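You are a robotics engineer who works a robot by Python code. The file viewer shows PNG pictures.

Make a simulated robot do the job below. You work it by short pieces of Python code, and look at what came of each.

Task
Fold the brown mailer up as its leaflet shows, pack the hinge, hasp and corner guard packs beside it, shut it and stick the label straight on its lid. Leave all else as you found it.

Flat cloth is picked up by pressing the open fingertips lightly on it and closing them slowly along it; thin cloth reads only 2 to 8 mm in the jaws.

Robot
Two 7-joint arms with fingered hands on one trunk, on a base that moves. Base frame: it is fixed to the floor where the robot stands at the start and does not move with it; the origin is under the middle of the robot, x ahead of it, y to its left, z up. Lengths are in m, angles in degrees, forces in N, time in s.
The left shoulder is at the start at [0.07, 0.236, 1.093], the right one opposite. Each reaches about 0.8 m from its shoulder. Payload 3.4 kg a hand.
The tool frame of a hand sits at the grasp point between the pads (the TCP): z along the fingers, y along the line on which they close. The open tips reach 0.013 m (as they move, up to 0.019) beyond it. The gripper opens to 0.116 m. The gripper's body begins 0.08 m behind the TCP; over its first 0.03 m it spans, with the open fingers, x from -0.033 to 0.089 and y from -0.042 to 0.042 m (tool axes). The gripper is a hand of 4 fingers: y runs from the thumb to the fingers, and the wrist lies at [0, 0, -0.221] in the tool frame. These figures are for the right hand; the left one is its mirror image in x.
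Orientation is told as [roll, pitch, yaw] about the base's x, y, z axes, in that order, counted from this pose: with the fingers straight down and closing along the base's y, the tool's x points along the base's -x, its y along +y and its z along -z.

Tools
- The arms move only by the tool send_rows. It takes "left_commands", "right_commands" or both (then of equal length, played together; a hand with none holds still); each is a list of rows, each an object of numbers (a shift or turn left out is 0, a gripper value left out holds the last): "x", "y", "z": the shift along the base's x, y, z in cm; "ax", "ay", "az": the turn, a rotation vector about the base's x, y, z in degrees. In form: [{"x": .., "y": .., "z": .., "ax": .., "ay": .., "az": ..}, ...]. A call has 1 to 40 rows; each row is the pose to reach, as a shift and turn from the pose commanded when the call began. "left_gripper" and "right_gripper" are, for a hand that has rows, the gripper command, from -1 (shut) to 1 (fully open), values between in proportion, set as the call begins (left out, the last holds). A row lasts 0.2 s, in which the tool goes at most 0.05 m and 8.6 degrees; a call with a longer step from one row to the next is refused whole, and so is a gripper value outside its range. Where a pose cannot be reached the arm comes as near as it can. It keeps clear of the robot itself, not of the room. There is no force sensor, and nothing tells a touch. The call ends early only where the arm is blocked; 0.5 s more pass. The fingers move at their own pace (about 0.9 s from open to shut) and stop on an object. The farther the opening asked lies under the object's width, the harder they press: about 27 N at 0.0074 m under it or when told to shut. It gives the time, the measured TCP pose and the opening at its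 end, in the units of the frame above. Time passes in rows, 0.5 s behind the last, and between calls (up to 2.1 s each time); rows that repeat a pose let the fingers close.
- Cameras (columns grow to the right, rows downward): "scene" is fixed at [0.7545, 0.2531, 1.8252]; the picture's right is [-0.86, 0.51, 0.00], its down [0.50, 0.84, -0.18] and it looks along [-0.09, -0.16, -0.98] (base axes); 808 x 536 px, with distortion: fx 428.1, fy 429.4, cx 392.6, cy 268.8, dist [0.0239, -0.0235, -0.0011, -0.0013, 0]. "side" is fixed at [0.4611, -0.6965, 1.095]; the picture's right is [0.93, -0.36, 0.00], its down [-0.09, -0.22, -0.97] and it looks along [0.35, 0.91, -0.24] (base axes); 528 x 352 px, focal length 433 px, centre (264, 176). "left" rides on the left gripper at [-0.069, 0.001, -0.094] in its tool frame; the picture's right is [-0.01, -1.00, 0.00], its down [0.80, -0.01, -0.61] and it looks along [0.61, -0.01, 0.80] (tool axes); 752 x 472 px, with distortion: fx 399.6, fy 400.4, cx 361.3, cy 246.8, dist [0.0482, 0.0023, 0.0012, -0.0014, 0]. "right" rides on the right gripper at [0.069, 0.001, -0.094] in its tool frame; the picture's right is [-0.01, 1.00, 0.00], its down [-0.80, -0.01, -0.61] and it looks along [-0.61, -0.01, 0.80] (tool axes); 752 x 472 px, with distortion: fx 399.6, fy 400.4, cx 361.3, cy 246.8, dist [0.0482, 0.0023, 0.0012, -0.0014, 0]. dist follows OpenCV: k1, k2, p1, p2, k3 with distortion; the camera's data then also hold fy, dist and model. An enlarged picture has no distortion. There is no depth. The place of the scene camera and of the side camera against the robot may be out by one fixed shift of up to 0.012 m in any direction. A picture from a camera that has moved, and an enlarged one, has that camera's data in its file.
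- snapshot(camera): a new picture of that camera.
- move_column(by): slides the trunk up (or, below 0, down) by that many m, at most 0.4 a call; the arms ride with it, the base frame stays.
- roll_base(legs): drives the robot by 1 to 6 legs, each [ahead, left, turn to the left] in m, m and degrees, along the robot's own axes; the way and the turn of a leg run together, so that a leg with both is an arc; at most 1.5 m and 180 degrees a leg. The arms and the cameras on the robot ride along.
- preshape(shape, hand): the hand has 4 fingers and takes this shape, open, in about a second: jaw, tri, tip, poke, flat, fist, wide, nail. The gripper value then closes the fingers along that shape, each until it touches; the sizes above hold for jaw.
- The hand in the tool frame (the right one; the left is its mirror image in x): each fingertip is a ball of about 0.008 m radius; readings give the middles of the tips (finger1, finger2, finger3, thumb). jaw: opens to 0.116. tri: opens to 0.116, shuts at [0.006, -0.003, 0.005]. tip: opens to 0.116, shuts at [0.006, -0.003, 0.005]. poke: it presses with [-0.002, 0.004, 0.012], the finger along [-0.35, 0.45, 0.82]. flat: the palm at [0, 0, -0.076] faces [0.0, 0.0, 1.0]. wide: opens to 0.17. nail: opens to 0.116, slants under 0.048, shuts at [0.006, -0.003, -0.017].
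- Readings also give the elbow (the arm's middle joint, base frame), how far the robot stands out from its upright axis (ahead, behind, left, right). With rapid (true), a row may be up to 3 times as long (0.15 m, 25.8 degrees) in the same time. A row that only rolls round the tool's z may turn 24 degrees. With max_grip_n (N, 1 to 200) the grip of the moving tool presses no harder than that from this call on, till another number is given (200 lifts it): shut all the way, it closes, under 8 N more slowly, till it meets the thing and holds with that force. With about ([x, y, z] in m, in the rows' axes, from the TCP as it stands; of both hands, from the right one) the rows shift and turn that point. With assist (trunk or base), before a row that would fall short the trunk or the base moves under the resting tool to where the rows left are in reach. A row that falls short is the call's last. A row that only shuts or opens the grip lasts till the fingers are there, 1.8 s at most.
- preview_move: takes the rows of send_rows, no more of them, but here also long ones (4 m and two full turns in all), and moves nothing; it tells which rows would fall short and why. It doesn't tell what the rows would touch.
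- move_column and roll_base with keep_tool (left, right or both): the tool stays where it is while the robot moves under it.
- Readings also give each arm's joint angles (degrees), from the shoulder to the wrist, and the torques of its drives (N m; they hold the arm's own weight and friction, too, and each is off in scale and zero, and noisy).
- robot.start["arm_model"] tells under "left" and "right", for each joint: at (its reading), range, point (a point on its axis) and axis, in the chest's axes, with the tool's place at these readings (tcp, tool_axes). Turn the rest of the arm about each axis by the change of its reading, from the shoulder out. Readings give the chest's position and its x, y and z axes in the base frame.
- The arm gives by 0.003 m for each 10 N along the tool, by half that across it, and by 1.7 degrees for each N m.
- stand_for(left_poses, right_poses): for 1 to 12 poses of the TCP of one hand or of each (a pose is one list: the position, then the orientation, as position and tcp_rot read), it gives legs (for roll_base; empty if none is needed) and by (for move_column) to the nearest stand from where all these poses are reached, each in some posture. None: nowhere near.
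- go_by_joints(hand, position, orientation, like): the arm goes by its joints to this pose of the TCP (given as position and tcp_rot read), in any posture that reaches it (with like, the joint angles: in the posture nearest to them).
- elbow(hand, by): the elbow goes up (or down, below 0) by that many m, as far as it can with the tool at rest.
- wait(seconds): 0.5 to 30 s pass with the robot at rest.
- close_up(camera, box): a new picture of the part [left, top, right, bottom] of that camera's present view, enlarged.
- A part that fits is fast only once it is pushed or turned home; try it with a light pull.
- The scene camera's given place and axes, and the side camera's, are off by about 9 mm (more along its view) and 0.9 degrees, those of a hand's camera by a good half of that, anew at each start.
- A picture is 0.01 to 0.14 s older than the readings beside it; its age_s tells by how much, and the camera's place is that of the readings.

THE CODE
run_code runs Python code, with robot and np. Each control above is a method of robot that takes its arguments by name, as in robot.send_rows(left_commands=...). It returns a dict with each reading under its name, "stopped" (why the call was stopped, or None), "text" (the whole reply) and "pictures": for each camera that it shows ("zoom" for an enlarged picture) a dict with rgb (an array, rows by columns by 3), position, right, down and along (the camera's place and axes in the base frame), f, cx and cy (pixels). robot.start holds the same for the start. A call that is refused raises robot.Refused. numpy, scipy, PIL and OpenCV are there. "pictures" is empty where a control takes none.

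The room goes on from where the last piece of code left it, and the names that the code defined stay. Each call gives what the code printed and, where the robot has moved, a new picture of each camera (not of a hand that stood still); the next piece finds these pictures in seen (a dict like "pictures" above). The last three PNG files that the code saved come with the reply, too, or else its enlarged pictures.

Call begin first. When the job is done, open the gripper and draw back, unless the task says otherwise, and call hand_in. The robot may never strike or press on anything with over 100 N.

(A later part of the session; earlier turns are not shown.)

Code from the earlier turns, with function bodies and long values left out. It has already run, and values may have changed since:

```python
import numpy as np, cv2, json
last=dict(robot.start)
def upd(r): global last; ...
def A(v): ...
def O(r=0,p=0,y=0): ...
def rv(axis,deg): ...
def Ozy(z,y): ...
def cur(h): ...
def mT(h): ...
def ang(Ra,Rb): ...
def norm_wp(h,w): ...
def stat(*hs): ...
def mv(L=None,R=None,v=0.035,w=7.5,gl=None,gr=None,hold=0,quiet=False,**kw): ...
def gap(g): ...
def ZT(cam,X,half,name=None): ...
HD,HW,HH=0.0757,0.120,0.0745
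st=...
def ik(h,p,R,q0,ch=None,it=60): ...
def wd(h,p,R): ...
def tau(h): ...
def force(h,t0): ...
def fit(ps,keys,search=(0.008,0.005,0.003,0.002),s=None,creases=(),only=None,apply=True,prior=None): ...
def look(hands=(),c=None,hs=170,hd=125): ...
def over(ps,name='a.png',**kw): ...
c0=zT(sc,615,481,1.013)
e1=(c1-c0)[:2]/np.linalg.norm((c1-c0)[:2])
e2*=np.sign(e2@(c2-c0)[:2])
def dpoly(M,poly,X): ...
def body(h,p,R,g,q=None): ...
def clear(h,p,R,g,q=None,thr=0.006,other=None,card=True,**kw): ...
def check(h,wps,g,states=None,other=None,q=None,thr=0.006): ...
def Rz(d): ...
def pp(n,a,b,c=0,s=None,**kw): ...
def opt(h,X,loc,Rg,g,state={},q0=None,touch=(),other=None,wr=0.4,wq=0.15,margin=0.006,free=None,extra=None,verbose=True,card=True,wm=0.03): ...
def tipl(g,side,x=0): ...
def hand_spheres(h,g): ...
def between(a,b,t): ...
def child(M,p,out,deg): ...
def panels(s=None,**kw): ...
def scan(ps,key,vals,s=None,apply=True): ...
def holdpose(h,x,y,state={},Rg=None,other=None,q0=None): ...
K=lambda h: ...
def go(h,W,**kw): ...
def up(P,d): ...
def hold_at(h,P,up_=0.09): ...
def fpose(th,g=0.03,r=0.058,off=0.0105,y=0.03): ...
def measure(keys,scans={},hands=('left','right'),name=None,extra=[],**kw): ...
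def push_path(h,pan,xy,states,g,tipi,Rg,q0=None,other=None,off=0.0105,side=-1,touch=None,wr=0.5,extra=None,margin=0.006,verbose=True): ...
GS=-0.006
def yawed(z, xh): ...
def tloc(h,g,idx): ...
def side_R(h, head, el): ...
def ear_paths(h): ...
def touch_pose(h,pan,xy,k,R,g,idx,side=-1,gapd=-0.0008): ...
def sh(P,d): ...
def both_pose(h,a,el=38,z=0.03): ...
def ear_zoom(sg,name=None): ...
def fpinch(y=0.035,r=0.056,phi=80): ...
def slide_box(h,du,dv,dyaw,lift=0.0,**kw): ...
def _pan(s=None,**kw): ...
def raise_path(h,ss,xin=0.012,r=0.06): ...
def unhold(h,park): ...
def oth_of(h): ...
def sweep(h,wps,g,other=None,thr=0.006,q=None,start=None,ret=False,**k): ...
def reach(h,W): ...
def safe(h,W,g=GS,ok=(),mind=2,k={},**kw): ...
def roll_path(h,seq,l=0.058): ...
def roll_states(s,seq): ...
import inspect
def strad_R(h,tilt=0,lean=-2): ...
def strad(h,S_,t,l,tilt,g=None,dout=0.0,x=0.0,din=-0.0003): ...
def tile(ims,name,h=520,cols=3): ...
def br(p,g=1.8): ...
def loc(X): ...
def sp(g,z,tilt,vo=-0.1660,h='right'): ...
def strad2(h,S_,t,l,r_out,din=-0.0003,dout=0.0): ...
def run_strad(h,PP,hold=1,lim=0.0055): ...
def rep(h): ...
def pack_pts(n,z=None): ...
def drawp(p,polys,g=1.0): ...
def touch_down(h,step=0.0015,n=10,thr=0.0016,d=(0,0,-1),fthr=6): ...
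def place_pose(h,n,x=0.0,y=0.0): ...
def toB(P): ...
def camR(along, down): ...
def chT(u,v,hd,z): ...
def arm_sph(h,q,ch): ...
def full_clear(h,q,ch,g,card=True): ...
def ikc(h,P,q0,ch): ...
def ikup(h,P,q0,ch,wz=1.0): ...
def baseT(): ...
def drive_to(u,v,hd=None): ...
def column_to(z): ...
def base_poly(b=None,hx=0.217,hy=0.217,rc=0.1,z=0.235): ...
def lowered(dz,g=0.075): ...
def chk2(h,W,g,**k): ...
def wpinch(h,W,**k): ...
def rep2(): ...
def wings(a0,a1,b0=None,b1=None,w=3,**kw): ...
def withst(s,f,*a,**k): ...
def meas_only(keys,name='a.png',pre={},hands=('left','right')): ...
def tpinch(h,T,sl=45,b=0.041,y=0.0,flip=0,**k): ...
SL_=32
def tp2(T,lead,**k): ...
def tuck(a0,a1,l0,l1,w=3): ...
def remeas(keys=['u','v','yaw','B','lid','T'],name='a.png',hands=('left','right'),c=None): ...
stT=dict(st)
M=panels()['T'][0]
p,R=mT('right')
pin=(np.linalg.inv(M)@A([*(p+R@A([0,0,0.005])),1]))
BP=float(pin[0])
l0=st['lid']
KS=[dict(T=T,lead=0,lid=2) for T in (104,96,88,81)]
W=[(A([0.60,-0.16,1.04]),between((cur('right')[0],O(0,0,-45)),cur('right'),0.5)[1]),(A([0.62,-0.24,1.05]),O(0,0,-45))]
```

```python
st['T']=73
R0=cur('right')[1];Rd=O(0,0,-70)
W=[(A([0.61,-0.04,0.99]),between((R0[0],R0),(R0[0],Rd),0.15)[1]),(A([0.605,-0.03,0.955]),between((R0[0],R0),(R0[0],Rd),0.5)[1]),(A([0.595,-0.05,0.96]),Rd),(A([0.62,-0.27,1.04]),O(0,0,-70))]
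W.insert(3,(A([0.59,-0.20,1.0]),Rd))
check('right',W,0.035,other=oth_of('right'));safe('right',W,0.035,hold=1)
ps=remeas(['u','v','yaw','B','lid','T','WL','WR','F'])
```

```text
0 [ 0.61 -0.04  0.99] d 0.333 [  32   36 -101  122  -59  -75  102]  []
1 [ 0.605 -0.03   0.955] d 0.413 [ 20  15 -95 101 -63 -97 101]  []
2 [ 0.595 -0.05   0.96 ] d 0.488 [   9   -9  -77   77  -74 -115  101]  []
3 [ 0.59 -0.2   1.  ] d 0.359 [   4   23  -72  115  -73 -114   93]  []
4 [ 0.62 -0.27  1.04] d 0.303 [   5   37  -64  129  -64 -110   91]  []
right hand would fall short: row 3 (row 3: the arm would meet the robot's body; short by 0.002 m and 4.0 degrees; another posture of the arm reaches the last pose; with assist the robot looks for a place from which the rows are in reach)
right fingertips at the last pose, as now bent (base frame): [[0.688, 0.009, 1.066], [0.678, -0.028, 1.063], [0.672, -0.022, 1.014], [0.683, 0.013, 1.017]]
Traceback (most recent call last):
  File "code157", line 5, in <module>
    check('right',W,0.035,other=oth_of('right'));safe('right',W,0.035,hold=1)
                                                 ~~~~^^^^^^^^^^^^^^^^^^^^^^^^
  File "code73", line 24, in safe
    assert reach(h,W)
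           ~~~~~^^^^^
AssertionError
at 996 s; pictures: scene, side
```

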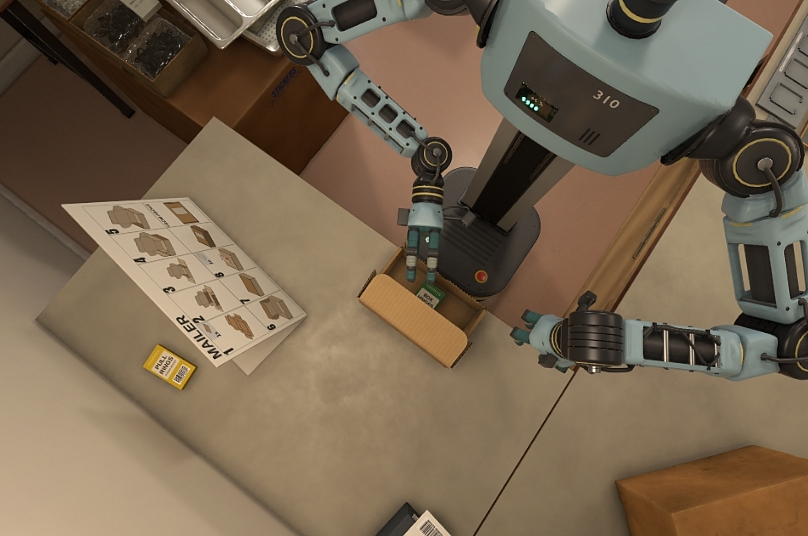

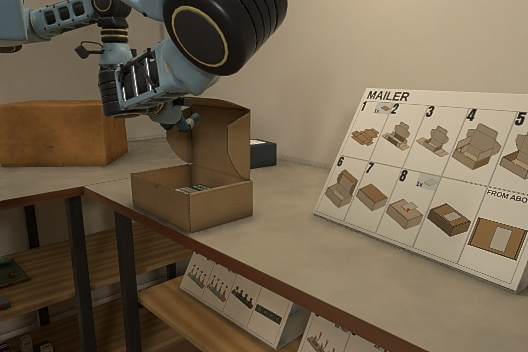

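```python
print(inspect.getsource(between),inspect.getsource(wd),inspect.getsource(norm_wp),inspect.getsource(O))
for w in W: print(w[0],w[1].round(2).tolist())
print(cur('right'),last['right_joint angles'])
```

```text
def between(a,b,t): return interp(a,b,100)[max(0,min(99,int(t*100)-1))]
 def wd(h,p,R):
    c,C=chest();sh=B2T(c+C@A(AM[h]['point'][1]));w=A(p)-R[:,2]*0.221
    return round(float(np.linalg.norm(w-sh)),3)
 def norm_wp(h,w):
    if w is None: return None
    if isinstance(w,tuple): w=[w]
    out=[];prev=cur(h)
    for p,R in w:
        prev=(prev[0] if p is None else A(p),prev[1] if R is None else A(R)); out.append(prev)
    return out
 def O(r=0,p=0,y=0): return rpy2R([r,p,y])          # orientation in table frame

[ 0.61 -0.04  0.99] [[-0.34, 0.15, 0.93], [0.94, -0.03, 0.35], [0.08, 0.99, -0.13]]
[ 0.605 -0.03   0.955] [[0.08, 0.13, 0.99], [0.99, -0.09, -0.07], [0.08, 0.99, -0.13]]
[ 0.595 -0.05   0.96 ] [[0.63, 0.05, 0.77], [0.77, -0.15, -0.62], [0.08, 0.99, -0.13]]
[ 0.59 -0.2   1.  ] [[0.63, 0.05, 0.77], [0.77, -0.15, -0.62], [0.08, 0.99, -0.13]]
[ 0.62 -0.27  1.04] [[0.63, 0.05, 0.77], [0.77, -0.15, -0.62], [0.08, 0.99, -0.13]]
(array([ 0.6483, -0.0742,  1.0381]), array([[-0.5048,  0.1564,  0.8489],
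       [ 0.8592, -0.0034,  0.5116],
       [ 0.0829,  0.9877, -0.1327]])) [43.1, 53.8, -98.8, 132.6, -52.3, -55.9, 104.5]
at 996 s; pictures: none, as the robot has not moved
```

```python
R0=np.diag([-1.,1,-1]);print(O(0,0,0).round(2),O(0,0,-70).round(2))
import types,dis
def gnames(co):
    s={i.argval for i in dis.get_instructions(co) if i.opname=='LOAD_GLOBAL'}
    for c_ in co.co_consts:
        if isinstance(c_,types.CodeType): s|=gnames(c_)
    return s
use={}
for n_,f_ in list(globals().items()):
    if isinstance(f_,types.FunctionType) and f_.__code__.co_filename.startswith('code'):
        for g_ in gnames(f_.__code__):
            if g_ in globals() and not callable(globals()[g_]) and not isinstance(globals()[g_],types.ModuleType): use.setdefault(g_,[]).append(n_)
print({k_:v_[:4] for k_,v_ in use.items()})
```

```text
[[-1.  0.  0.]
 [ 0.  1.  0.]
 [ 0.  0. -1.]] [[-0.34  0.94  0.  ]
 [ 0.94  0.34  0.  ]
 [ 0.    0.   -1.  ]]
{'robot': ['zoom', 'mv', 'pv', 'snap'], 'R0': ['rpy2R', 'R2rpy'], 'last': ['meas', 'upd', 'stat', 'chest'], 'cmd': ['sync', 'cur', 'rows', 'mv'], 'RT': ['T2B', 'B2T', 'cur', 'mT'], 'cal': ['shot'], '_AM': ['fk'], 'CAL': ['fix', 'bundle'], 'views': ['match', 'bundle'], 'zs0': ['match', 'bundle'], 'lm': ['match', 'bundle'], 'lmpx': ['match', 'bundle'], '_HZ': ['child', 'panels'], 'st': ['panels', 'fpose', 'fit', 'look'], 'AM': ['ik', 'wd', 'opt', 'ikc'], 'e2': ['world_d'], 'Ml': ['world_d'], 'Hh': ['world_d'], 'c0': ['world_d'], 'ZTAB': ['world_d', 'pack_pts'], 'e1': ['world_d'], 'HD': ['tipped', '_pan'], 'wing': ['_pan'], 'HW': ['_pan'], 'HH': ['_pan'], 'ear': ['_pan'], 'DEP': ['scan'], 'GS': ['ear_paths', 'both_pose', 'raise_path', 'unhold'], 'angs': ['ear_paths'], 't0': ['run_strad', 'rep'], 'u0': ['sp'], 'PL_': ['pack_pts'], 'PH_': ['pack_pts',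 'place_pose'], 'PW_': ['pack_pts'], 'PKP': ['pack_pts'], 'stT': ['tuck'], 'BP': ['tp2'], 'SL_': ['tp2']}
at 996 s; pictures: none, as the robot has not moved
```

```python
print(c0,e1,e2)
Rc=cur('right')[1];Rd=O(0,0,-80);z3=np.zeros(3)
W=[(A([0.62,-0.04,0.99]),between((z3,Rc),(z3,Rd),0.15)[1]),(A([0.615,-0.03,0.96]),between((z3,Rc),(z3,Rd),0.5)[1]),(A([0.60,-0.05,0.96]),Rd),(A([0.60,-0.20,1.0]),Rd),(A([0.66,-0.27,1.06]),Rd)]
check('right',W,0.035,other=oth_of('right'));safe('right',W,0.035,hold=1)
ps=remeas(['u','v','yaw','B','lid','T','WL','WR','F'])
```

```text
[0.7416 0.4133 1.013 ] [-0.7371  0.6757] [0.6757 0.7371]
0 [ 0.62 -0.04  0.99] d 0.297 [  41   43 -100  130  -37  -64   95]  []
1 [ 0.615 -0.03   0.96 ] d 0.305 [ 48  33 -91 128   9 -78  80]  []
2 [ 0.6  -0.05  0.96] d 0.388 [ 55  21 -76 108  58 -99  70]  []
3 [ 0.6 -0.2  1. ] d 0.314 [ 53  52 -66 126  69 -98  59]  []
4 [ 0.66 -0.27  1.06] d 0.356 [  60   58  -59  116   78 -102   43]  []
fit {'u': 0.67, 'v': -0.0348, 'yaw': -1.0, 'B': 88.7, 'lid': -0.5, 'T': 76.7, 'WL': 85.0, 'WR': 81.4, 'F': 89.2} med mm 0.30 {'floor': 12, 'F': 100, 'FR': 12, 'SL': 73, 'IL': 42, 'SR': 39, 'IR': 9, 'WL': 74, 'WR': 96, 'T': 88, 'BL': 10, 'BR': 2}
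at 1001 s; pictures: scene, right, side, a.png
```

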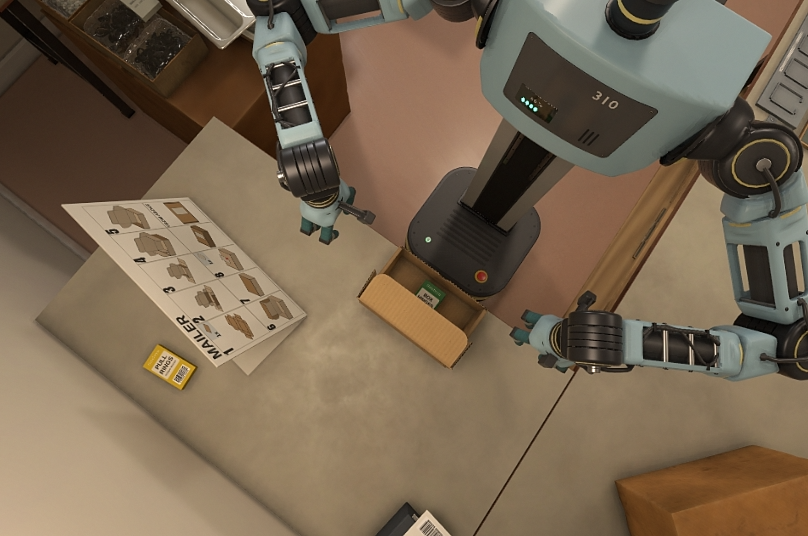

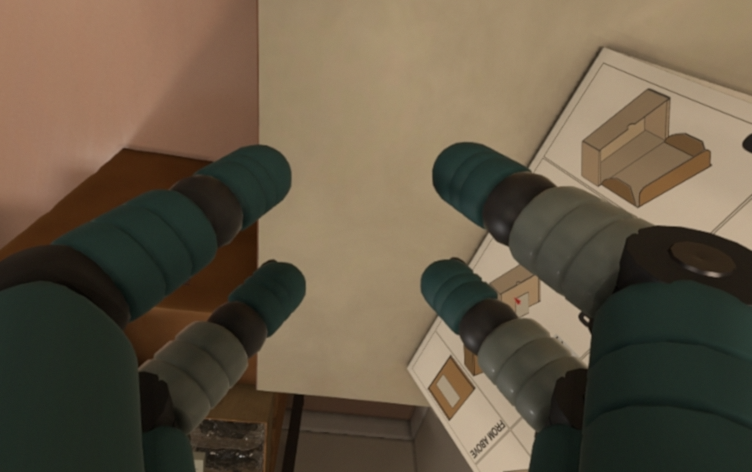

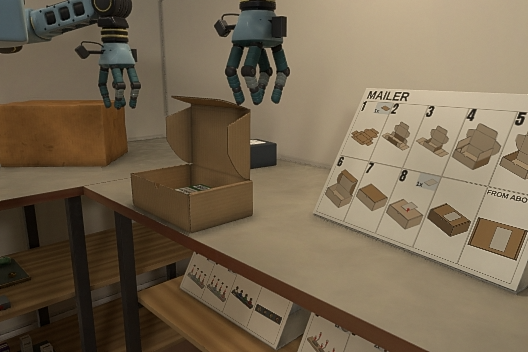

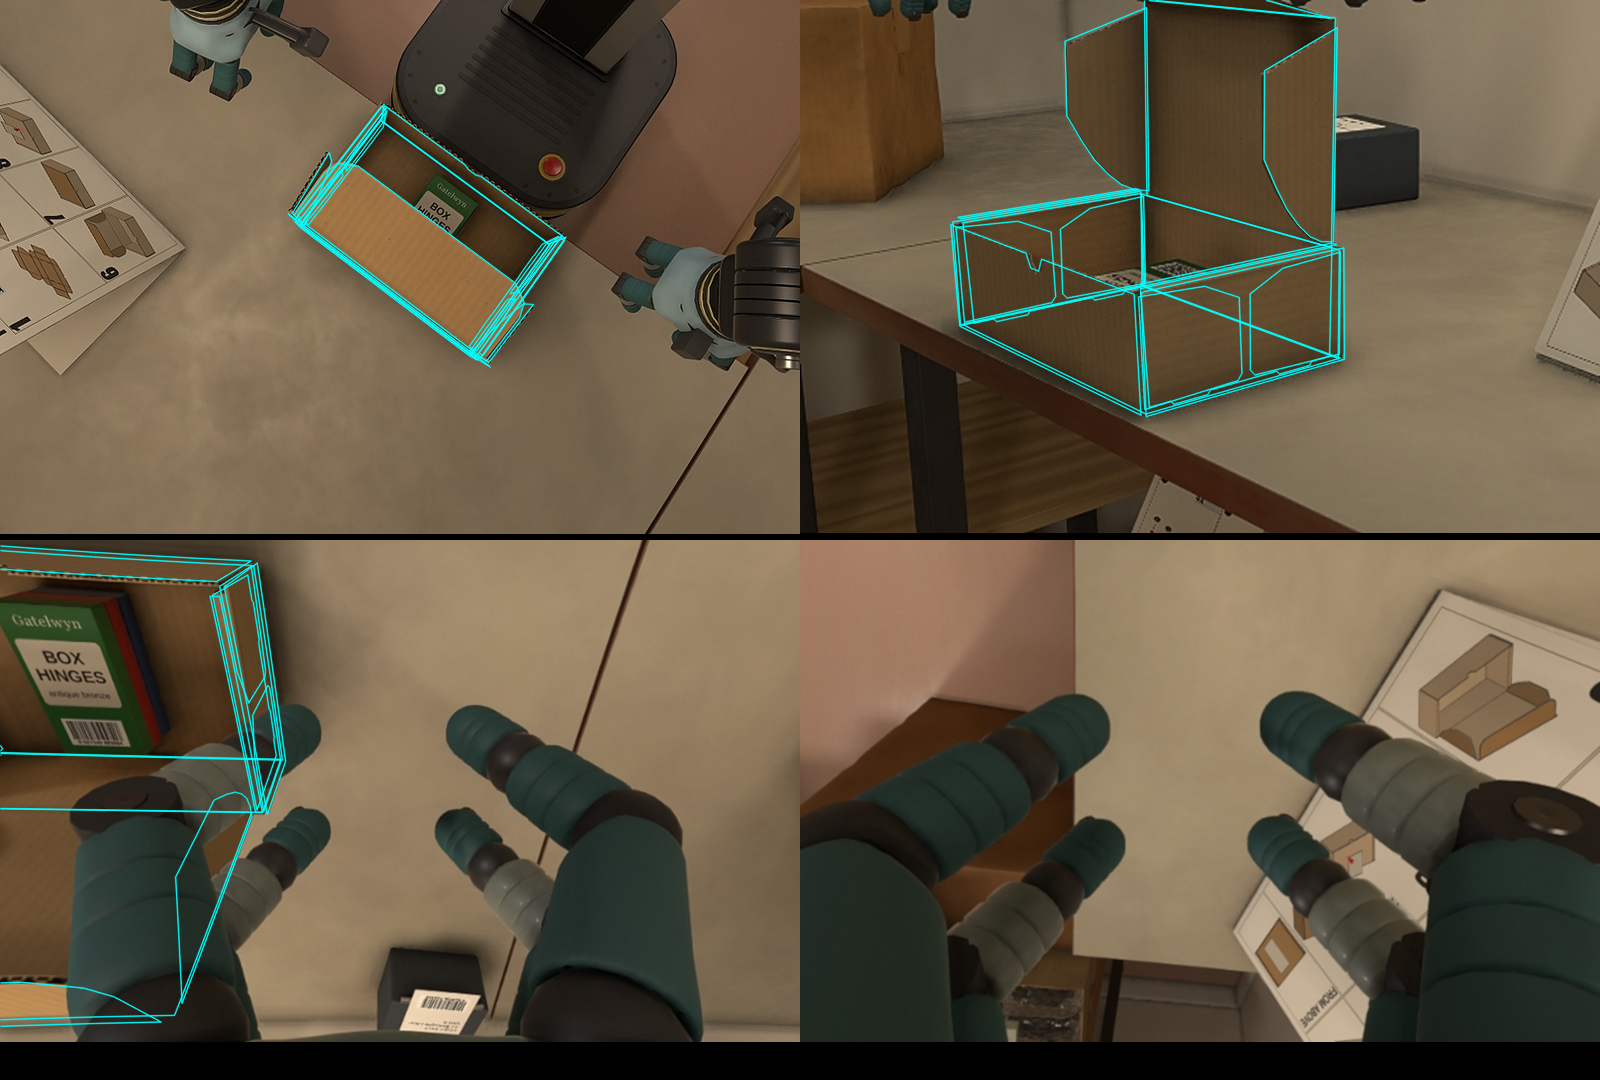

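```python
drive_to(0.275,-0.036);column_to(1.26)
def forkR(tau_): return Rz(st['yaw'])@rv([0,1,0],-tau_)@O(0,0,-90)
def selm(nm,idx): return np.array([n[-1] in idx and n[:3] in('tip','nai','mid','pro') for n in nm])
def fork(th,T,g,c_,tau_=None,dB=-0.0003,dA=-0.0003,**k):
    k=dict(k);Bv=k.get('B',st['B']);k.update(lid=th+90-Bv,T=T);PN=panels(**k);C_,r_,nm=hand_spheres('right',g);sA,sB=selm(nm,'01'),selm(nm,'23')
    def pose(t):
        R=forkR(t);M,poly=PN['lid'];n=-M[:3,2];X=(M@A([0.149-c_,0,0,1]))[:3];p=X-R@tloc('right',g,[0,1]);Y=C_[sA]@R.T
        for o in np.arange(0.03,0,-0.0002):
            if (dpoly(M,poly,Y+p+n*o)-0.0013-r_[sA]).min()<dA: break
        return (p+n*o,R)
    def dT(P):
        M,poly=PN['T'];L=(C_[sB]@P[1].T+P[0]-M[:3,3])@M[:3,:3];d=dpoly(M,poly,C_[sB]@P[1].T+P[0])*np.where(L[:,2]<0,1,-1)-0.0013-r_[sB];i=d.argmin();return d[i],L[i,0]
    if tau_ is None:
        for tau_ in np.arange(-45,60,0.25):
            P=pose(tau_) if tau_%5==0 else None
            if P is not None and dT(P)[0]<dB: break
        a,b=tau_-5,tau_
        for i in range(6):
            tau_=(a+b)/2
            if dT(pose(tau_))[0]<dB: b=tau_
            else: a=tau_
    P=pose(tau_);return P,g,k,tau_,dT(P)
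def tipinfo(k):
    X=pp('T',0.069,0,0,**k);Fp=pp('F',HH,0,0,**k);return ((X-Fp)[[0,2]]*1000).round(1)
PH1=[fork(th,77,0.09,0.04,t) for th,t in ((-2,-8),(8,-6),(18,-4),(28,-2),(38,0),(46,0))]
PH2=[fork(th,T,0.058,c_,B=B_) for th,T,c_,B_ in ((46,77,.046,88),(47,88,.05,87),(49,98,.054,86),(52,104,.056,85.5),(58,104,.056,85.5),(63,104,.056,85.5),(67,104,.056,85.5),(70,102,.056,85.5))]
qq=A(last['right_joint angles'])
for P,g,k,t,d in PH1+PH2:
    for i in range(3): qq,e_=ik('right',*P,qq)
    print('%.0f %.0f'%(k['lid']+k.get('B',st['B'])-90,k['T']),P[0].round(3),'tilt %.1f dB %.1f b %.0f'%(t,d[0]*1000,d[1]*1000),'tip-F',tipinfo(k),qq.round(0).astype(int),clear('right',*P,g,qq,0.008,**k))
```

```text
base [ 0.272 -0.036  0.1  ] None
chest [0.2676, 0.0751, 1.2617] None
-2 77 [ 0.71  -0.035  0.993] tilt -8.0 dB -68.2 b 90 tip-F [ 94.  167.2] [  65   11  -69   85   72 -106   69] ['tip1-lid:-1']
8 77 [ 0.69  -0.035  0.992] tilt -6.0 dB -54.9 b 92 tip-F [ 65.8 154.1] [  64   13  -69   92   70 -106   74] ['tip0-lid:-1']
18 77 [ 0.671 -0.035  0.988] tilt -4.0 dB -41.7 b 92 tip-F [ 40.3 136.2] [  62   15  -70   99   69 -105   78] ['tip0-lid:-1', 'mid2-T:5']
28 77 [ 0.653 -0.034  0.98 ] tilt -2.0 dB -29.4 b 90 tip-F [ 18.3 114.2] [  61   16  -72  104   66 -105   82] ['tip0-lid:-1', 'mid2-T:1']
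38 77 [ 0.635 -0.034  0.97 ] tilt 0.0 dB 0.9 b 77 tip-F [ 0.5 88.7] [  59   17  -74  109   63 -104   85] ['tip1-lid:-1', 'tip3-T:1']
46 77 [ 0.623 -0.034  0.961] tilt 0.0 dB 10.3 b 70 tip-F [-10.4  66.3] [  58   18  -75  111   62 -104   87] ['tip1-lid:-1']
46 77 [ 0.647 -0.034  0.965] tilt -12.3 dB -0.4 b 30 tip-F [-9.5 66.2] [  59   14  -71   95   73 -105   77] ['nail0-lid:-1', 'tip2-T:-1']
47 88 [ 0.649 -0.034  0.959] tilt -9.3 dB -0.3 b 30 tip-F [-1.1 53. ] [  59   15  -72   97   70 -104   78] ['nail0-lid:-1', 'tip3-T:-0']
49 98 [ 0.669 -0.035  0.978] tilt -49.9 dB -122.3 b -108 tip-F [ 7.8 39.8] [  73   -5  -87   37  112 -115   49] ['nail1-lid:-1']
52 104 [ 0.668 -0.035  0.973] tilt -49.9 dB -125.5 b -106 tip-F [12.9 28.4] [  72   -5  -87   37  111 -115   49] ['nail1-lid:-1']
58 104 [ 0.661 -0.035  0.966] tilt -49.9 dB -131.1 b -107 tip-F [10.7 12.9] [  71   -3  -87   40  111 -113   50] ['nail1-lid:-1']
63 104 [ 0.656 -0.035  0.96 ] tilt -49.9 dB -135.7 b -108 tip-F [10.  -0.1] [  71   -2  -87   42  111 -112   51] ['nail1-lid:-1']
67 104 [ 0.652 -0.034  0.954] tilt -49.9 dB -139.0 b -107 tip-F [ 10.4 -10.5] [  70   -2  -87   43  111 -111   51] ['nail1-lid:-1']
70 102 [ 0.649 -0.034  0.95 ] tilt -49.9 dB -141.5 b -109 tip-F [  8.7 -17.9] [  69   -2  -88   44  111 -111   51] ['nail1-lid:-1']
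at 1004 s; pictures: scene, right, left, side
```

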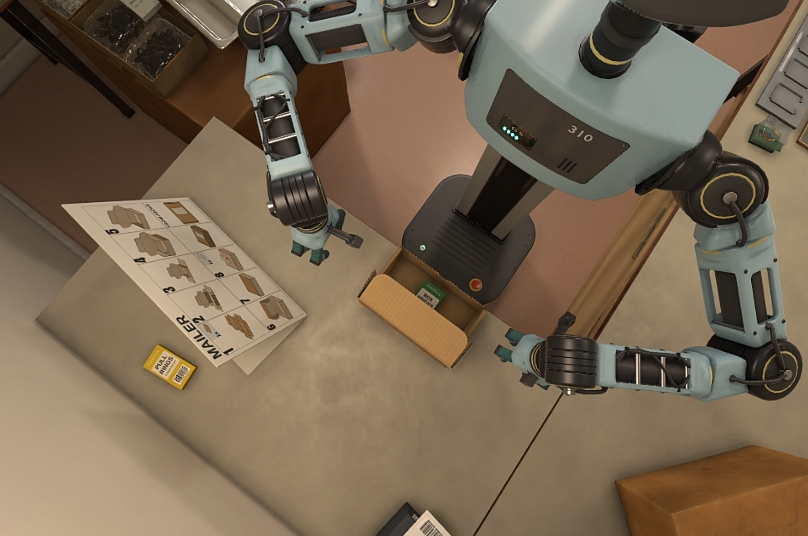

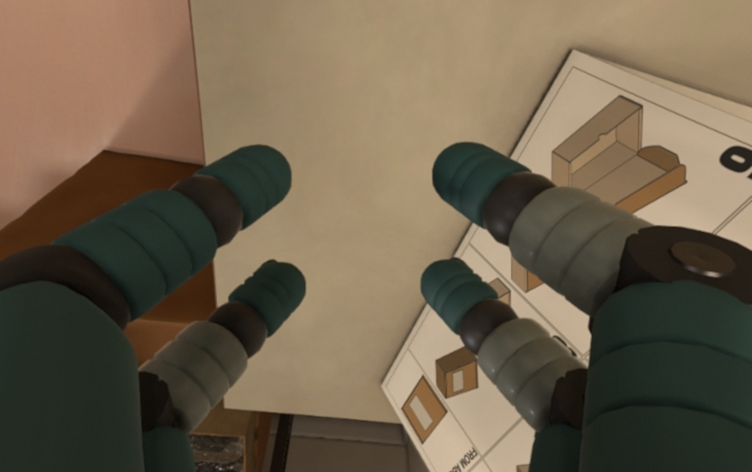

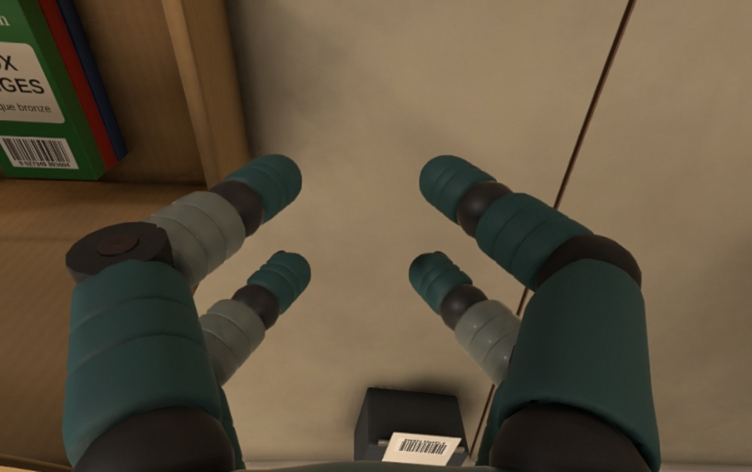

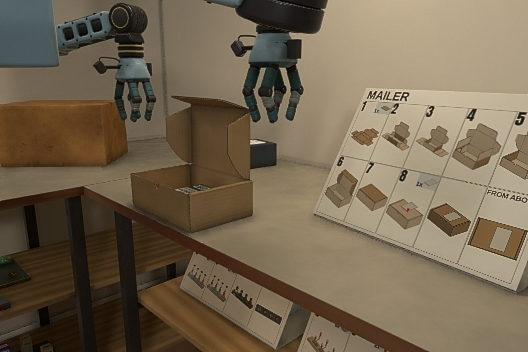

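```python
def fork(th,T,g,c_,tau_=None,dB=-0.0003,dA=-0.0003,**k):
    k=dict(k);Bv=k.get('B',st['B']);k.update(lid=th+90-Bv,T=T);PN=panels(**k);C_,r_,nm=hand_spheres('right',g);sA,sB=selm(nm,'01'),selm(nm,'23')
    def pose(t):
        R=forkR(t);M,poly=PN['lid'];n=-M[:3,2];X=(M@A([0.149-c_,0,0,1]))[:3];p=X-R@tloc('right',g,[0,1]);Y=C_[sA]@R.T
        for o in np.arange(0.03,0,-0.0002):
            if (dpoly(M,poly,Y+p+n*o)-0.0013-r_[sA]).min()<dA: break
        return (p+n*o,R)
    def dT(P):
        M,poly=PN['T'];Y=C_[sB]@P[1].T+P[0];L=(Y-M[:3,3])@M[:3,:3];d=dpoly(M,poly,Y)*np.where((L[:,2]>0)&(L[:,0]>0)&(L[:,0]<0.069),-1,1)-0.0013-r_[sB];i=d.argmin();return d[i],L[i,0]
    if tau_ is None:
        for tau_ in np.arange(-30,61,3.):
            if dT(pose(tau_))[0]<dB: break
        a,b=tau_-3,tau_
        for i in range(5):
            tau_=(a+b)/2
            if dT(pose(tau_))[0]<dB: b=tau_
            else: a=tau_
    P=pose(tau_);return P,g,k,tau_,dT(P)
def show(L):
    qq=A(last['right_joint angles'])
    for P,g,k,t,d in L:
        for i in range(3): qq,e_=ik('right',*P,qq)
        print('%.0f %.0f'%(k['lid']+k.get('B',st['B'])-90,k['T']),P[0].round(3),'tilt %.1f dB %.1f b %.0f'%(t,d[0]*1000,d[1]*1000),'tip-F',tipinfo(k),qq.round(0).astype(int),clear('right',*P,g,qq,0.008,**k))
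PH1=[fork(th,77,0.102,0.04,t) for th,t in ((-2,-8),(8,-7),(18,-5),(28,-3),(38,-2),(46,-2))]
PH2=[fork(th,T,0.052,c_,B=B_) for th,T,c_,B_ in ((46,77,.038,88),(47,88,.041,87),(49,98,.044,86),(52,103,.046,85.5),(58,103,.046,85.5),(63,103,.046,85.5),(67,103,.046,85.5),(70,101,.046,85.5))]
show(PH1+PH2)
Rf=Rz(st['yaw'])@Ozy((0.94,0,-0.34),(0,-1,0));print(Rf.round(2))
FS=touch_pose('left','F',(0.035,0),{},Rf,0.09,[0,1,2,3],gapd=0.0005);print(FS[0])
Wf=[(A([0.60,0.18,0.97]),O(0,0,180)),(A([0.55,0.12,0.90]),between((z3,O(0,0,180)),(z3,Rf),0.5)[1]),sh(FS,(-0.03,0.03,0.01)),sh(FS,(-0.01,0,0)),FS]
check('left',Wf,0.09);print(reach('left',Wf))
```

```text
-2 77 [ 0.704 -0.035  0.994] tilt -8.0 dB 15.3 b 93 tip-F [ 94.  167.2] [  65   12  -69   87   72 -106   70] ['tip0-lid:-1', 'mid0-T:4']
8 77 [ 0.685 -0.035  0.994] tilt -7.0 dB 18.4 b 98 tip-F [ 65.8 154.1] [  64   13  -69   93   71 -106   74] ['tip1-lid:-1']
18 77 [ 0.665 -0.035  0.989] tilt -5.0 dB 14.4 b 93 tip-F [ 40.3 136.2] [  62   15  -70   99   70 -106   78] ['tip0-lid:-1']
28 77 [ 0.647 -0.034  0.982] tilt -3.0 dB 12.3 b 91 tip-F [ 18.3 114.2] [  61   16  -72  105   67 -105   82] ['tip0-lid:-1']
38 77 [ 0.63  -0.034  0.972] tilt -2.0 dB 13.5 b 86 tip-F [ 0.5 88.7] [  59   17  -73  108   65 -105   85] ['tip0-lid:-1']
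46 77 [ 0.617 -0.034  0.963] tilt -2.0 dB 21.4 b 78 tip-F [-10.4  66.3] [  57   18  -75  110   64 -104   87] ['tip0-lid:-1']
46 77 [ 0.644 -0.034  0.968] tilt -8.7 dB -0.3 b 40 tip-F [-9.5 66.2] [  59   16  -71  100   71 -105   79] ['nail0-lid:-1', 'nail2-T:-1']
47 88 [ 0.645 -0.034  0.961] tilt -3.7 dB -0.3 b 32 tip-F [-1.1 53. ] [  59   17  -73  104   66 -103   81] ['nail0-lid:-1', 'tip2-T:-1']
49 98 [ 0.644 -0.034  0.953] tilt 2.2 dB -0.3 b 35 tip-F [ 7.8 39.8] [  59   18  -76  108   60 -101   84] ['nail0-lid:-1', 'tip2-T:-0']
52 103 [ 0.642 -0.034  0.945] tilt 7.0 dB -0.3 b 36 tip-F [11.8 28.9] [  58   19  -79  111   54 -100   87] ['tip1-lid:-1', 'tip2-T:-1']
58 103 [ 0.635 -0.034  0.933] tilt 13.0 dB -0.3 b 36 tip-F [ 9.5 13.3] [ 57  20 -83 115  47 -99  91] ['tip0-lid:-1', 'tip2-T:-1']
63 103 [ 0.631 -0.034  0.922] tilt 18.1 dB -0.4 b 36 tip-F [8.9 0.2] [ 56  20 -87 118  40 -98  94] ['tip1-lid:-1', 'tip2-T:-1']
67 103 [ 0.627 -0.034  0.914] tilt 22.0 dB -0.3 b 36 tip-F [  9.2 -10.3] [ 56  20 -91 119  34 -98  97] ['tip1-lid:-1', 'tip2-T:-1']
70 101 [ 0.625 -0.034  0.909] tilt 23.0 dB -0.3 b 34 tip-F [  7.5 -17.7] [ 55  20 -92 119  32 -98  98] ['nail3-F:5', 'nail0-lid:-1', 'tip3-T:-0']
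[[ 0.34 -0.02  0.94]
 [-0.01 -1.   -0.02]
 [ 0.94  0.   -0.34]]
[ 0.5681 -0.033   0.8349]
0 [0.6  0.18 0.97] d 0.268 [ 43  66 -57 137  70 -95 -26]  []
1 [0.55 0.12 0.9 ] d 0.213 [  78   37 -140  144    6  -91   38] IKERR 0.020 []
2 [ 0.538 -0.003  0.845] d 0.396 [  36   12 -130  106  -37 -115   30]  []
3 [ 0.558 -0.033  0.835] d 0.42 [  36    8 -127   99  -34 -111   30]  []
4 [ 0.568 -0.033  0.835] d 0.42 [  37    8 -126   99  -34 -110   30]  ['nail1-F:0']
left hand would fall short: row 2, 3, 4, 5 (row 2: joint 4 at its end (1 is at the shoulder); short by 0.08 m and 27.0 degrees; another posture of the arm reaches the last pose; with assist the robot looks for a place from which the rows are in reach)
left fingertips at the last pose, as now bent (base frame): [[0.544, 0.167, 0.815], [0.555, 0.172, 0.851], [0.536, 0.219, 0.851], [0.525, 0.215, 0.816]]
False
at 1004 s; pictures: scene, side
```

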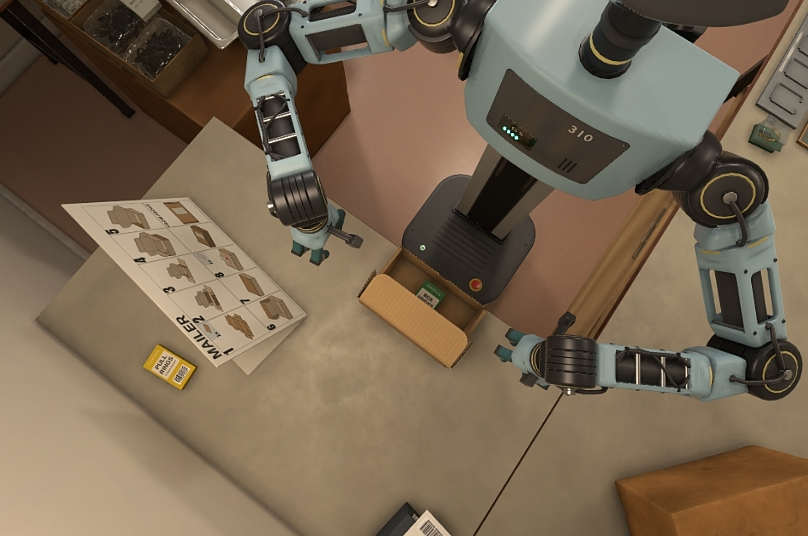

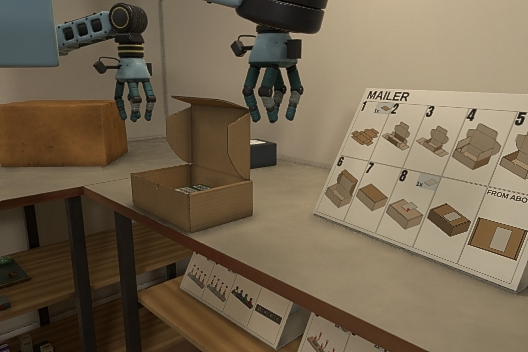

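```python
ob=body('right',*PH1[-1][0],0.102,qq)
FSo,qF=opt('left',pp('F',0.04,0,-0.012),tipl(0,0,0.019),side_R('left',-52,25),0,{'lid':47},touch=['F'],other=ob,q0=A([30.,40,-70,110,90,-30,-60]))
Rs=FSo[1];print(Rs.round(2))
FS=touch_pose('left','F',(0.04,0),{},Rs,GS,[1,2],gapd=0.0003);print(FS[0])
Wf=[(A([0.62,0.19,0.93]),O(0,0,180)),(A([0.58,0.13,0.88]),side_R('left',-85,60)),(A([0.545,0.05,0.85]),side_R('left',-70,35)),sh(FS,(-0.02,0.01,0.003)),FS]
check('left',Wf,GS,other=ob);sweep('left',Wf,GS);print(reach('left',Wf))
BS,qB=opt('left',pp('B',0.035,0,-0.012),tipl(0,0,0.019),Ozy((-0.35,-0.65,-0.65),(0,-0.7,0.7)),0,{'lid':47,'B':86},touch=['B'],other=ob,q0=A([60.,50,-70,80,110,-70,-20]))
print(BS[1].round(2))
```

```text
l [ 0.561 -0.036  0.84 ] z [ 0.32 -0.84 -0.44] y [ 0.15 -0.41  0.9 ] [  8  52 -71 115  41  -4 -17] c1 miss 0 ['tip1-F:1']
[[ 0.94  0.15  0.32]
 [ 0.35 -0.41 -0.84]
 [ 0.01  0.9  -0.44]]
[ 0.5624 -0.0358  0.8404]
0 [0.62 0.19 0.93] d 0.3 [ 40  65 -60 129  65 -90 -31]  []
1 [0.58 0.13 0.88] d 0.302 [ 23  75 -61 129  75 -47 -42]  []
2 [0.545 0.05  0.85 ] d 0.32 [  6  69 -68 125  67  -8 -39]  []
3 [ 0.542 -0.026  0.843] d 0.35 [ -1  53 -65 117  58  -5 -38]  []
4 [ 0.562 -0.036  0.84 ] d 0.362 [  4  51 -66 115  59  -6 -38]  ['tip1-F:0']
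sweep left [(1.0, 'mid1-SL wp2'), (0.0, 'tip1-F wp4'), (4.0, 'tip1-FL wp2'), (5.0, 'mid1-RL wp2')]
True
l [ 0.745 -0.033  0.844] z [-0.34 -0.65 -0.68] y [ 0.29 -0.76  0.59] [ 59  15 -87  46 123 -69 -67] c640 miss 1 ['prox2-B:-1', 'prox3-lid:-13', 'cam-other:32']
[[ 0.9   0.29 -0.34]
 [ 0.   -0.76 -0.65]
 [-0.44  0.59 -0.68]]
at 1004 s; pictures: scene, side
```

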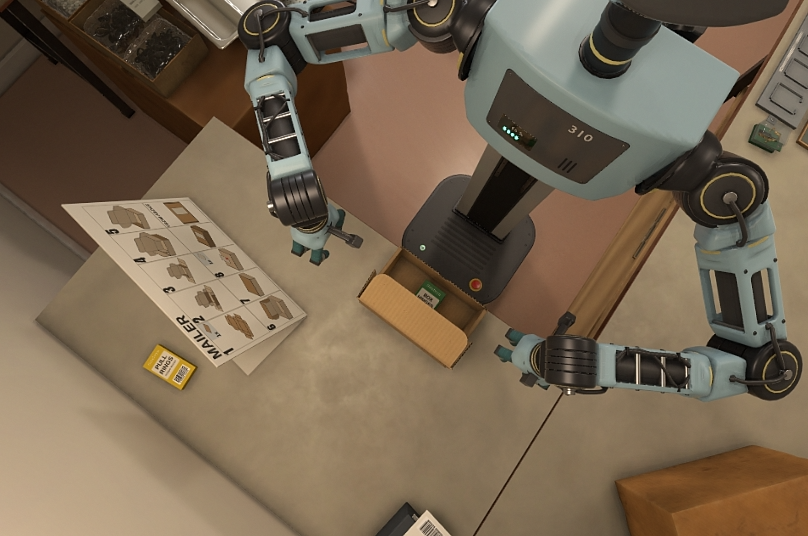

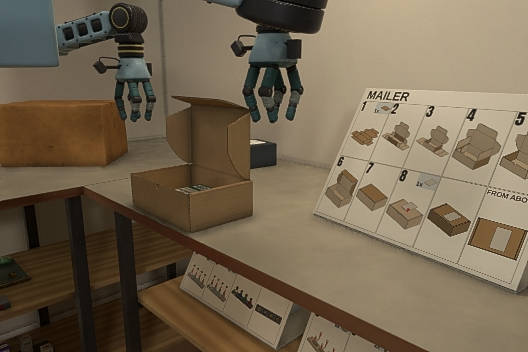

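```python
Rs=side_R('left',-68,38)
FS=touch_pose('left','F',(0.035,0),{},Rs,GS,[1,2],gapd=0.0003);print(FS[0])
Wf=[(A([0.62,0.19,0.93]),O(0,0,180)),(A([0.57,0.16,0.88]),side_R('left',-88,65)),(A([0.535,0.07,0.85]),side_R('left',-80,45)),sh(FS,(-0.025,0.01,0.003)),FS]
qF=check('left',Wf,GS,other=ob);sweep('left',Wf,GS);print(reach('left',Wf))
for x_,yv in ((-0.019,(0,-0.7,0.7)),(0.019,(0,0.7,-0.7))):
    Rb=Ozy((-0.22,-0.68,-0.70),yv)
    BS=touch_pose('left','B',(0.03,0),{'lid':50,'B':88},Rb,GS,[0,3] if x_<0 else [1,2],gapd=0.0003)
    qB,e_=ik('left',*BS,A([60.,30,-80,70,110,-70,-30 if x_<0 else 130]));qB,e_=ik('left',*BS,qB)
    print(BS[0].round(3),qB.round(0),e_,wd('left',*BS),clear('left',*BS,GS,qB,0.015,ob,lid=50,B=88))
```

```text
[ 0.5624 -0.0364  0.8364]
0 [0.62 0.19 0.93] d 0.3 [ 40  65 -60 129  65 -90 -31]  []
1 [0.57 0.16 0.88] d 0.295 [ 24  80 -61 130  76 -50 -45]  []
2 [0.535 0.07  0.85 ] d 0.307 [ 12  72 -68 128  70 -24 -43]  []
3 [ 0.537 -0.026  0.839] d 0.322 [ -5  50 -58 124  28 -26 -11]  []
4 [ 0.562 -0.036  0.836] d 0.338 [  1  47 -60 120  33 -27 -12]  ['tip1-F:0', 'palm-other:30']
sweep left [(0.0, 'tip1-F wp4')]
True
[ 0.777 -0.036  0.829] [ 55.  10. -74.  38. 111. -68. -87.] 7.352485244567501e-05 0.565 ['nail2-table:13', 'tip0-B:0', 'cam-lid:-10', 'cam-WL:10']
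[ 0.777 -0.036  0.829] [ 55.  10. -75.  38. 112. -67.  93.] 0.00011652946410277236 0.565 ['nail0-table:13', 'tip2-B:0', 'mid2-lid:6']
at 1004 s; pictures: scene, side
```

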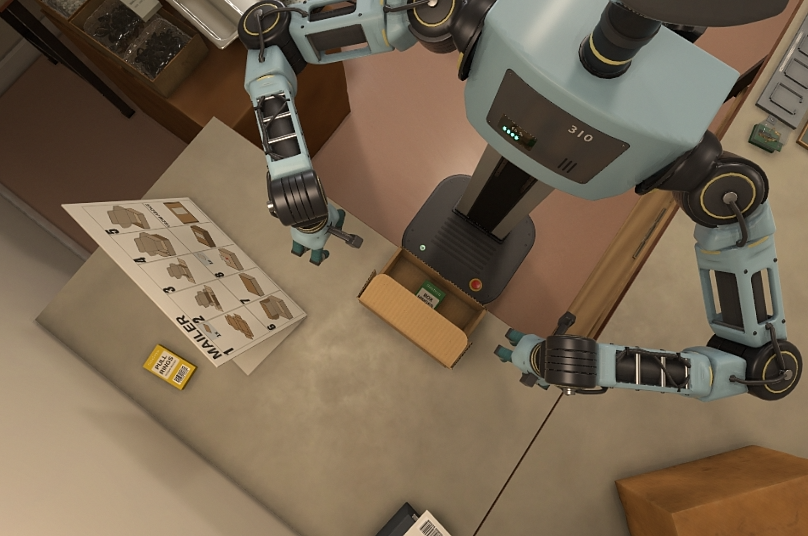

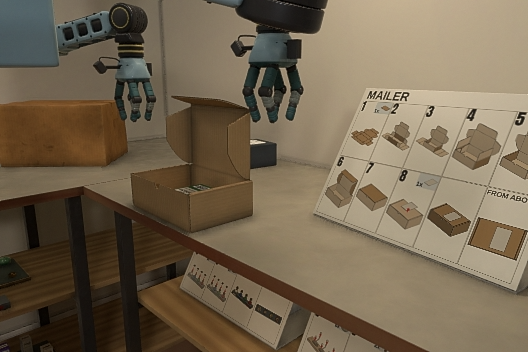

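```python
mv(gl=-1,gr=gap(0.102),hold=2,quiet=True,max_grip_n=10)
go('left',Wf[:4],v=0.025,quiet=True);go('left',[sh(FS,(-0.001,0,0))],v=0.008,hold=1)
P0=PH1[0][0];W=[(A([0.70,-0.22,1.10]),O(0,0,-90)),(P0[0]+A([0.018,0,0.10]),P0[1]),(P0[0]+A([0.006,0,0.0]),P0[1])]
safe('right',W[:2],0.102,v=0.025)
r=upd(robot.elbow(hand='right',by=0.06));stat('right')
safe('right',W[2:],0.102,v=0.015,hold=1);print(reach('right',[p[0] for p in PH1]))
ps=remeas(['u','v','yaw','B','lid','T','WL','WR'])
```

```text
left p [ 0.5606 -0.037   0.8339] rpy [  51.9   -0.1 -159. ] err mm [-0.8 -0.6 -2.5] deg 0.1 gap 0.0 q [-0.5, 46.8, -58.8, 120.5, 32.6, -27.3, -13.3]
right p [ 0.7244 -0.0335  1.0945] rpy [ -8.1   0.  -90.9] err mm [2.5 1.9 0.3] deg 0.1 gap 0.1023 q [104.3, 12.7, -98.6, 81.0, 112.0, -90.0, 67.9]
sweep right [(6.0, 'tip0-lid wp0')]
True
fit {'u': 0.6685, 'v': -0.036, 'yaw': -1.3, 'B': 88.0, 'lid': 0.3, 'T': 76.2, 'WL': 83.7, 'WR': 81.1} med mm 0.38 {'floor': 6, 'F': 74, 'FR': 10, 'FL': 6, 'SL': 29, 'IL': 36, 'SR': 43, 'IR': 3, 'WL': 73, 'WR': 80, 'T': 67, 'BL': 7, 'BR': 5}
at 1017 s; pictures: scene, right, left, side, a.png
```

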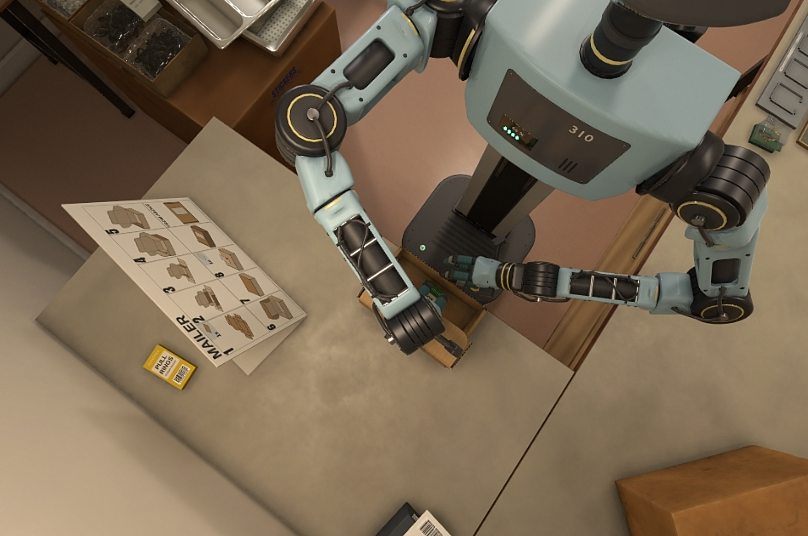

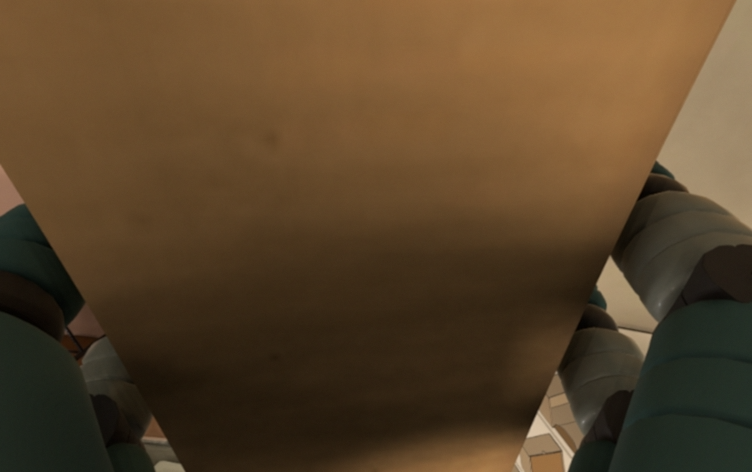

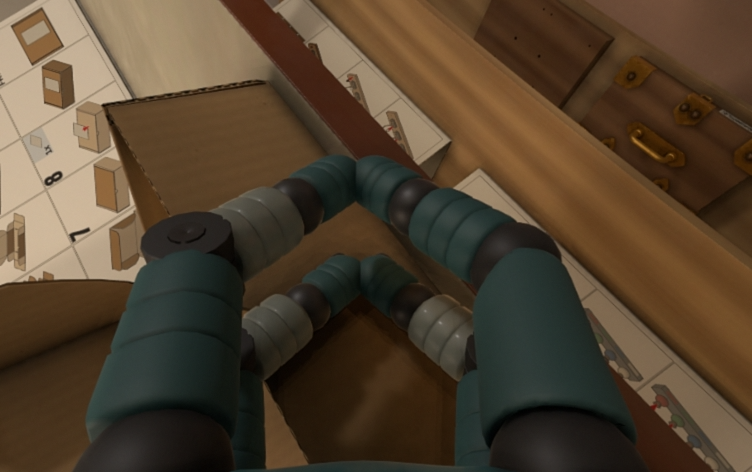

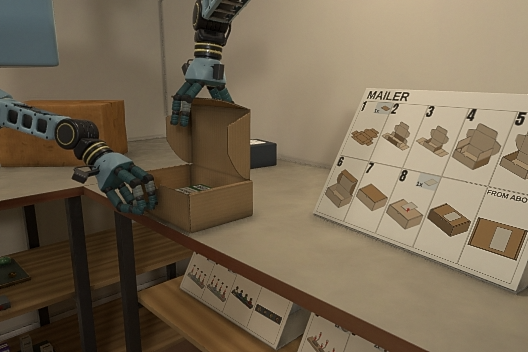

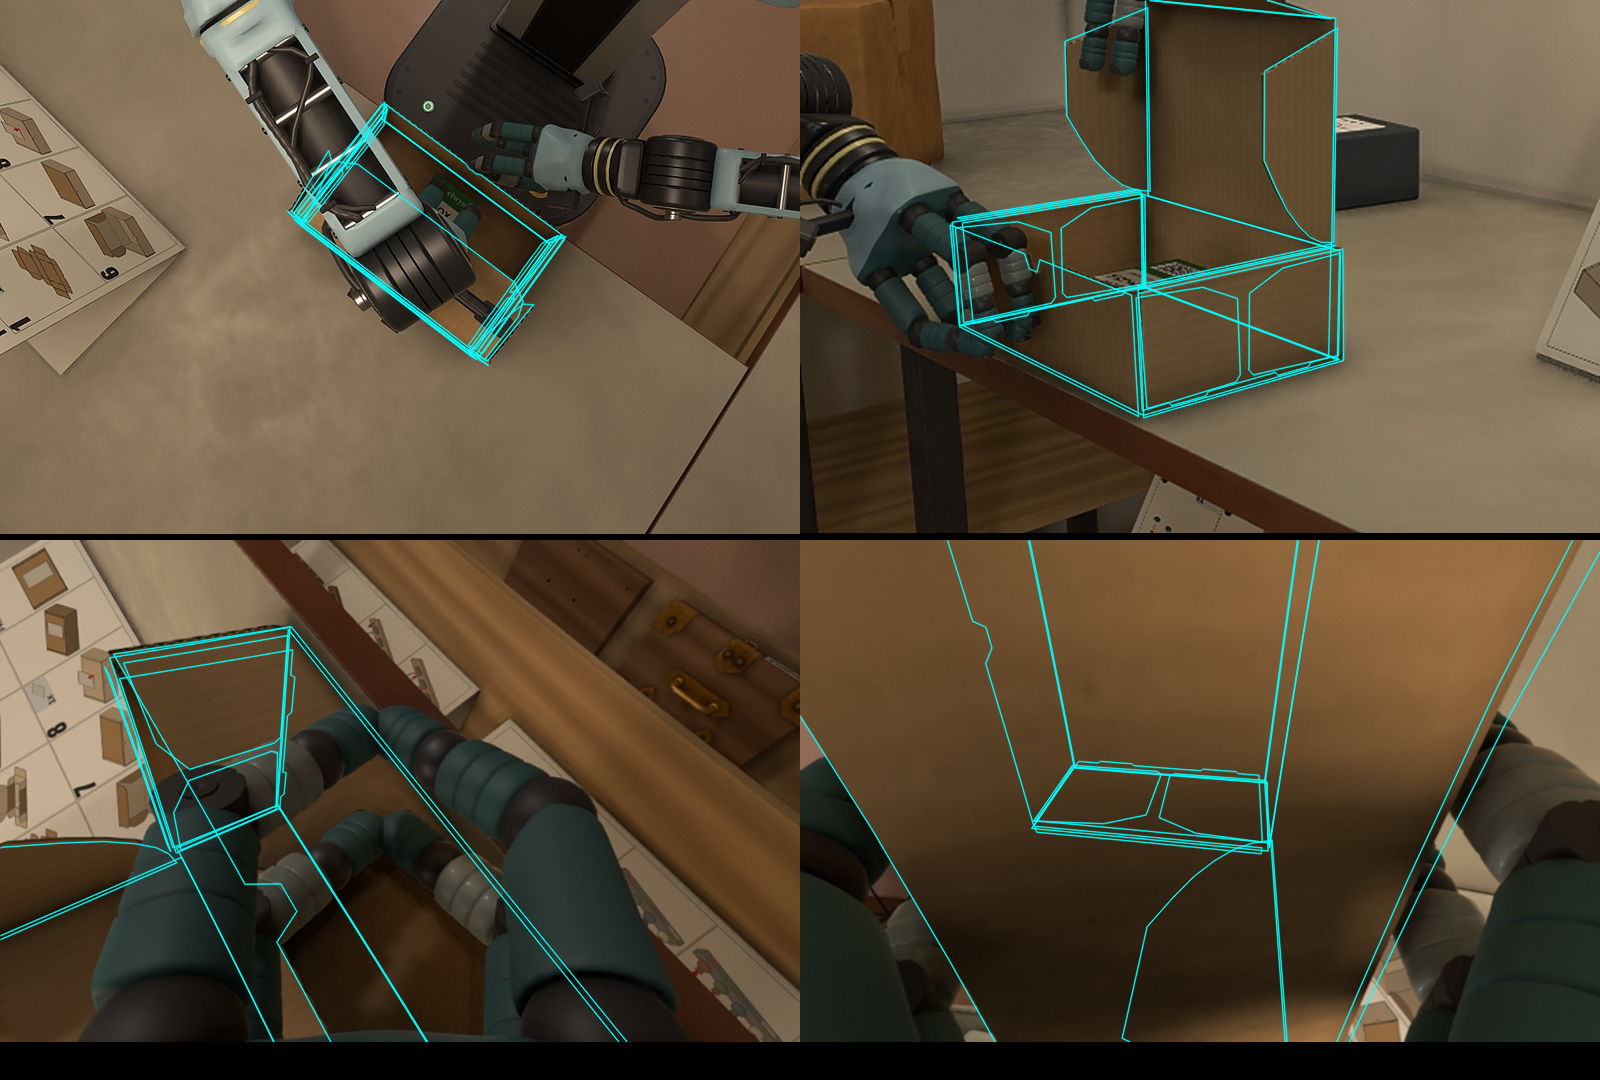

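```python
st.update(u=0.6695,v=-0.0355,yaw=-1.1)
t0=tau('right')
def pushto(L,v=0.006):
    go('right',[x[0] for x in L],v=v,w=2.5,hold=1,quiet=True);st.update(L[-1][2])
    print('err',((mT('right')[0]-cur('right')[0])*1000).round(1),'F',force('right',t0).round(1),last['right_finger_gap'],'L err',((mT('left')[0]-cur('left')[0])*1000).round(1))
pushto([fork(th,77,0.102,0.04,t) for th,t in ((0,-8),(8,-7),(16,-5))])
pushto([fork(th,77,0.102,0.04,t) for th,t in ((21,-4),(26,-3))])
ps=remeas(['u','v','yaw','B','lid','T','WL','WR'],hands=('left','right'))
def wingzoom(name='b.png'):
    tile([br(ZT('side',pp('SR',0.076,0.04),32),1.6),br(ZT('side',pp('SL',0.076,-0.04),32),2.0),br(ZT('scene',pp('SR',0.076,0.03),35),1.6),br(ZT('scene',pp('SL',0.076,-0.03),35),1.6)],name,h=500,cols=2)
wingzoom()
```

```text
err [ 0.5  1.3 -0.4] F [2.4 0.2 0.1] 0.1018 L err [-0.4  1.2 -1.5]
err [1.8 0.9 0.6] F [3.  0.1 3.3] 0.1021 L err [-0.4  1.2 -1.5]
fit {'u': 0.6666, 'v': -0.0364, 'yaw': -0.7, 'B': 91.7, 'lid': 20.2, 'T': 77.0, 'WL': 87.9, 'WR': 80.3} med mm 0.40 {'F': 37, 'BR': 3, 'SL': 28, 'IL': 23, 'SR': 61, 'IR': 3, 'WL': 60, 'T': 96, 'FR': 5, 'FL': 4, 'BL': 14, 'WR': 83}
at 1021 s; pictures: scene, right, side, a.png, b.png
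```

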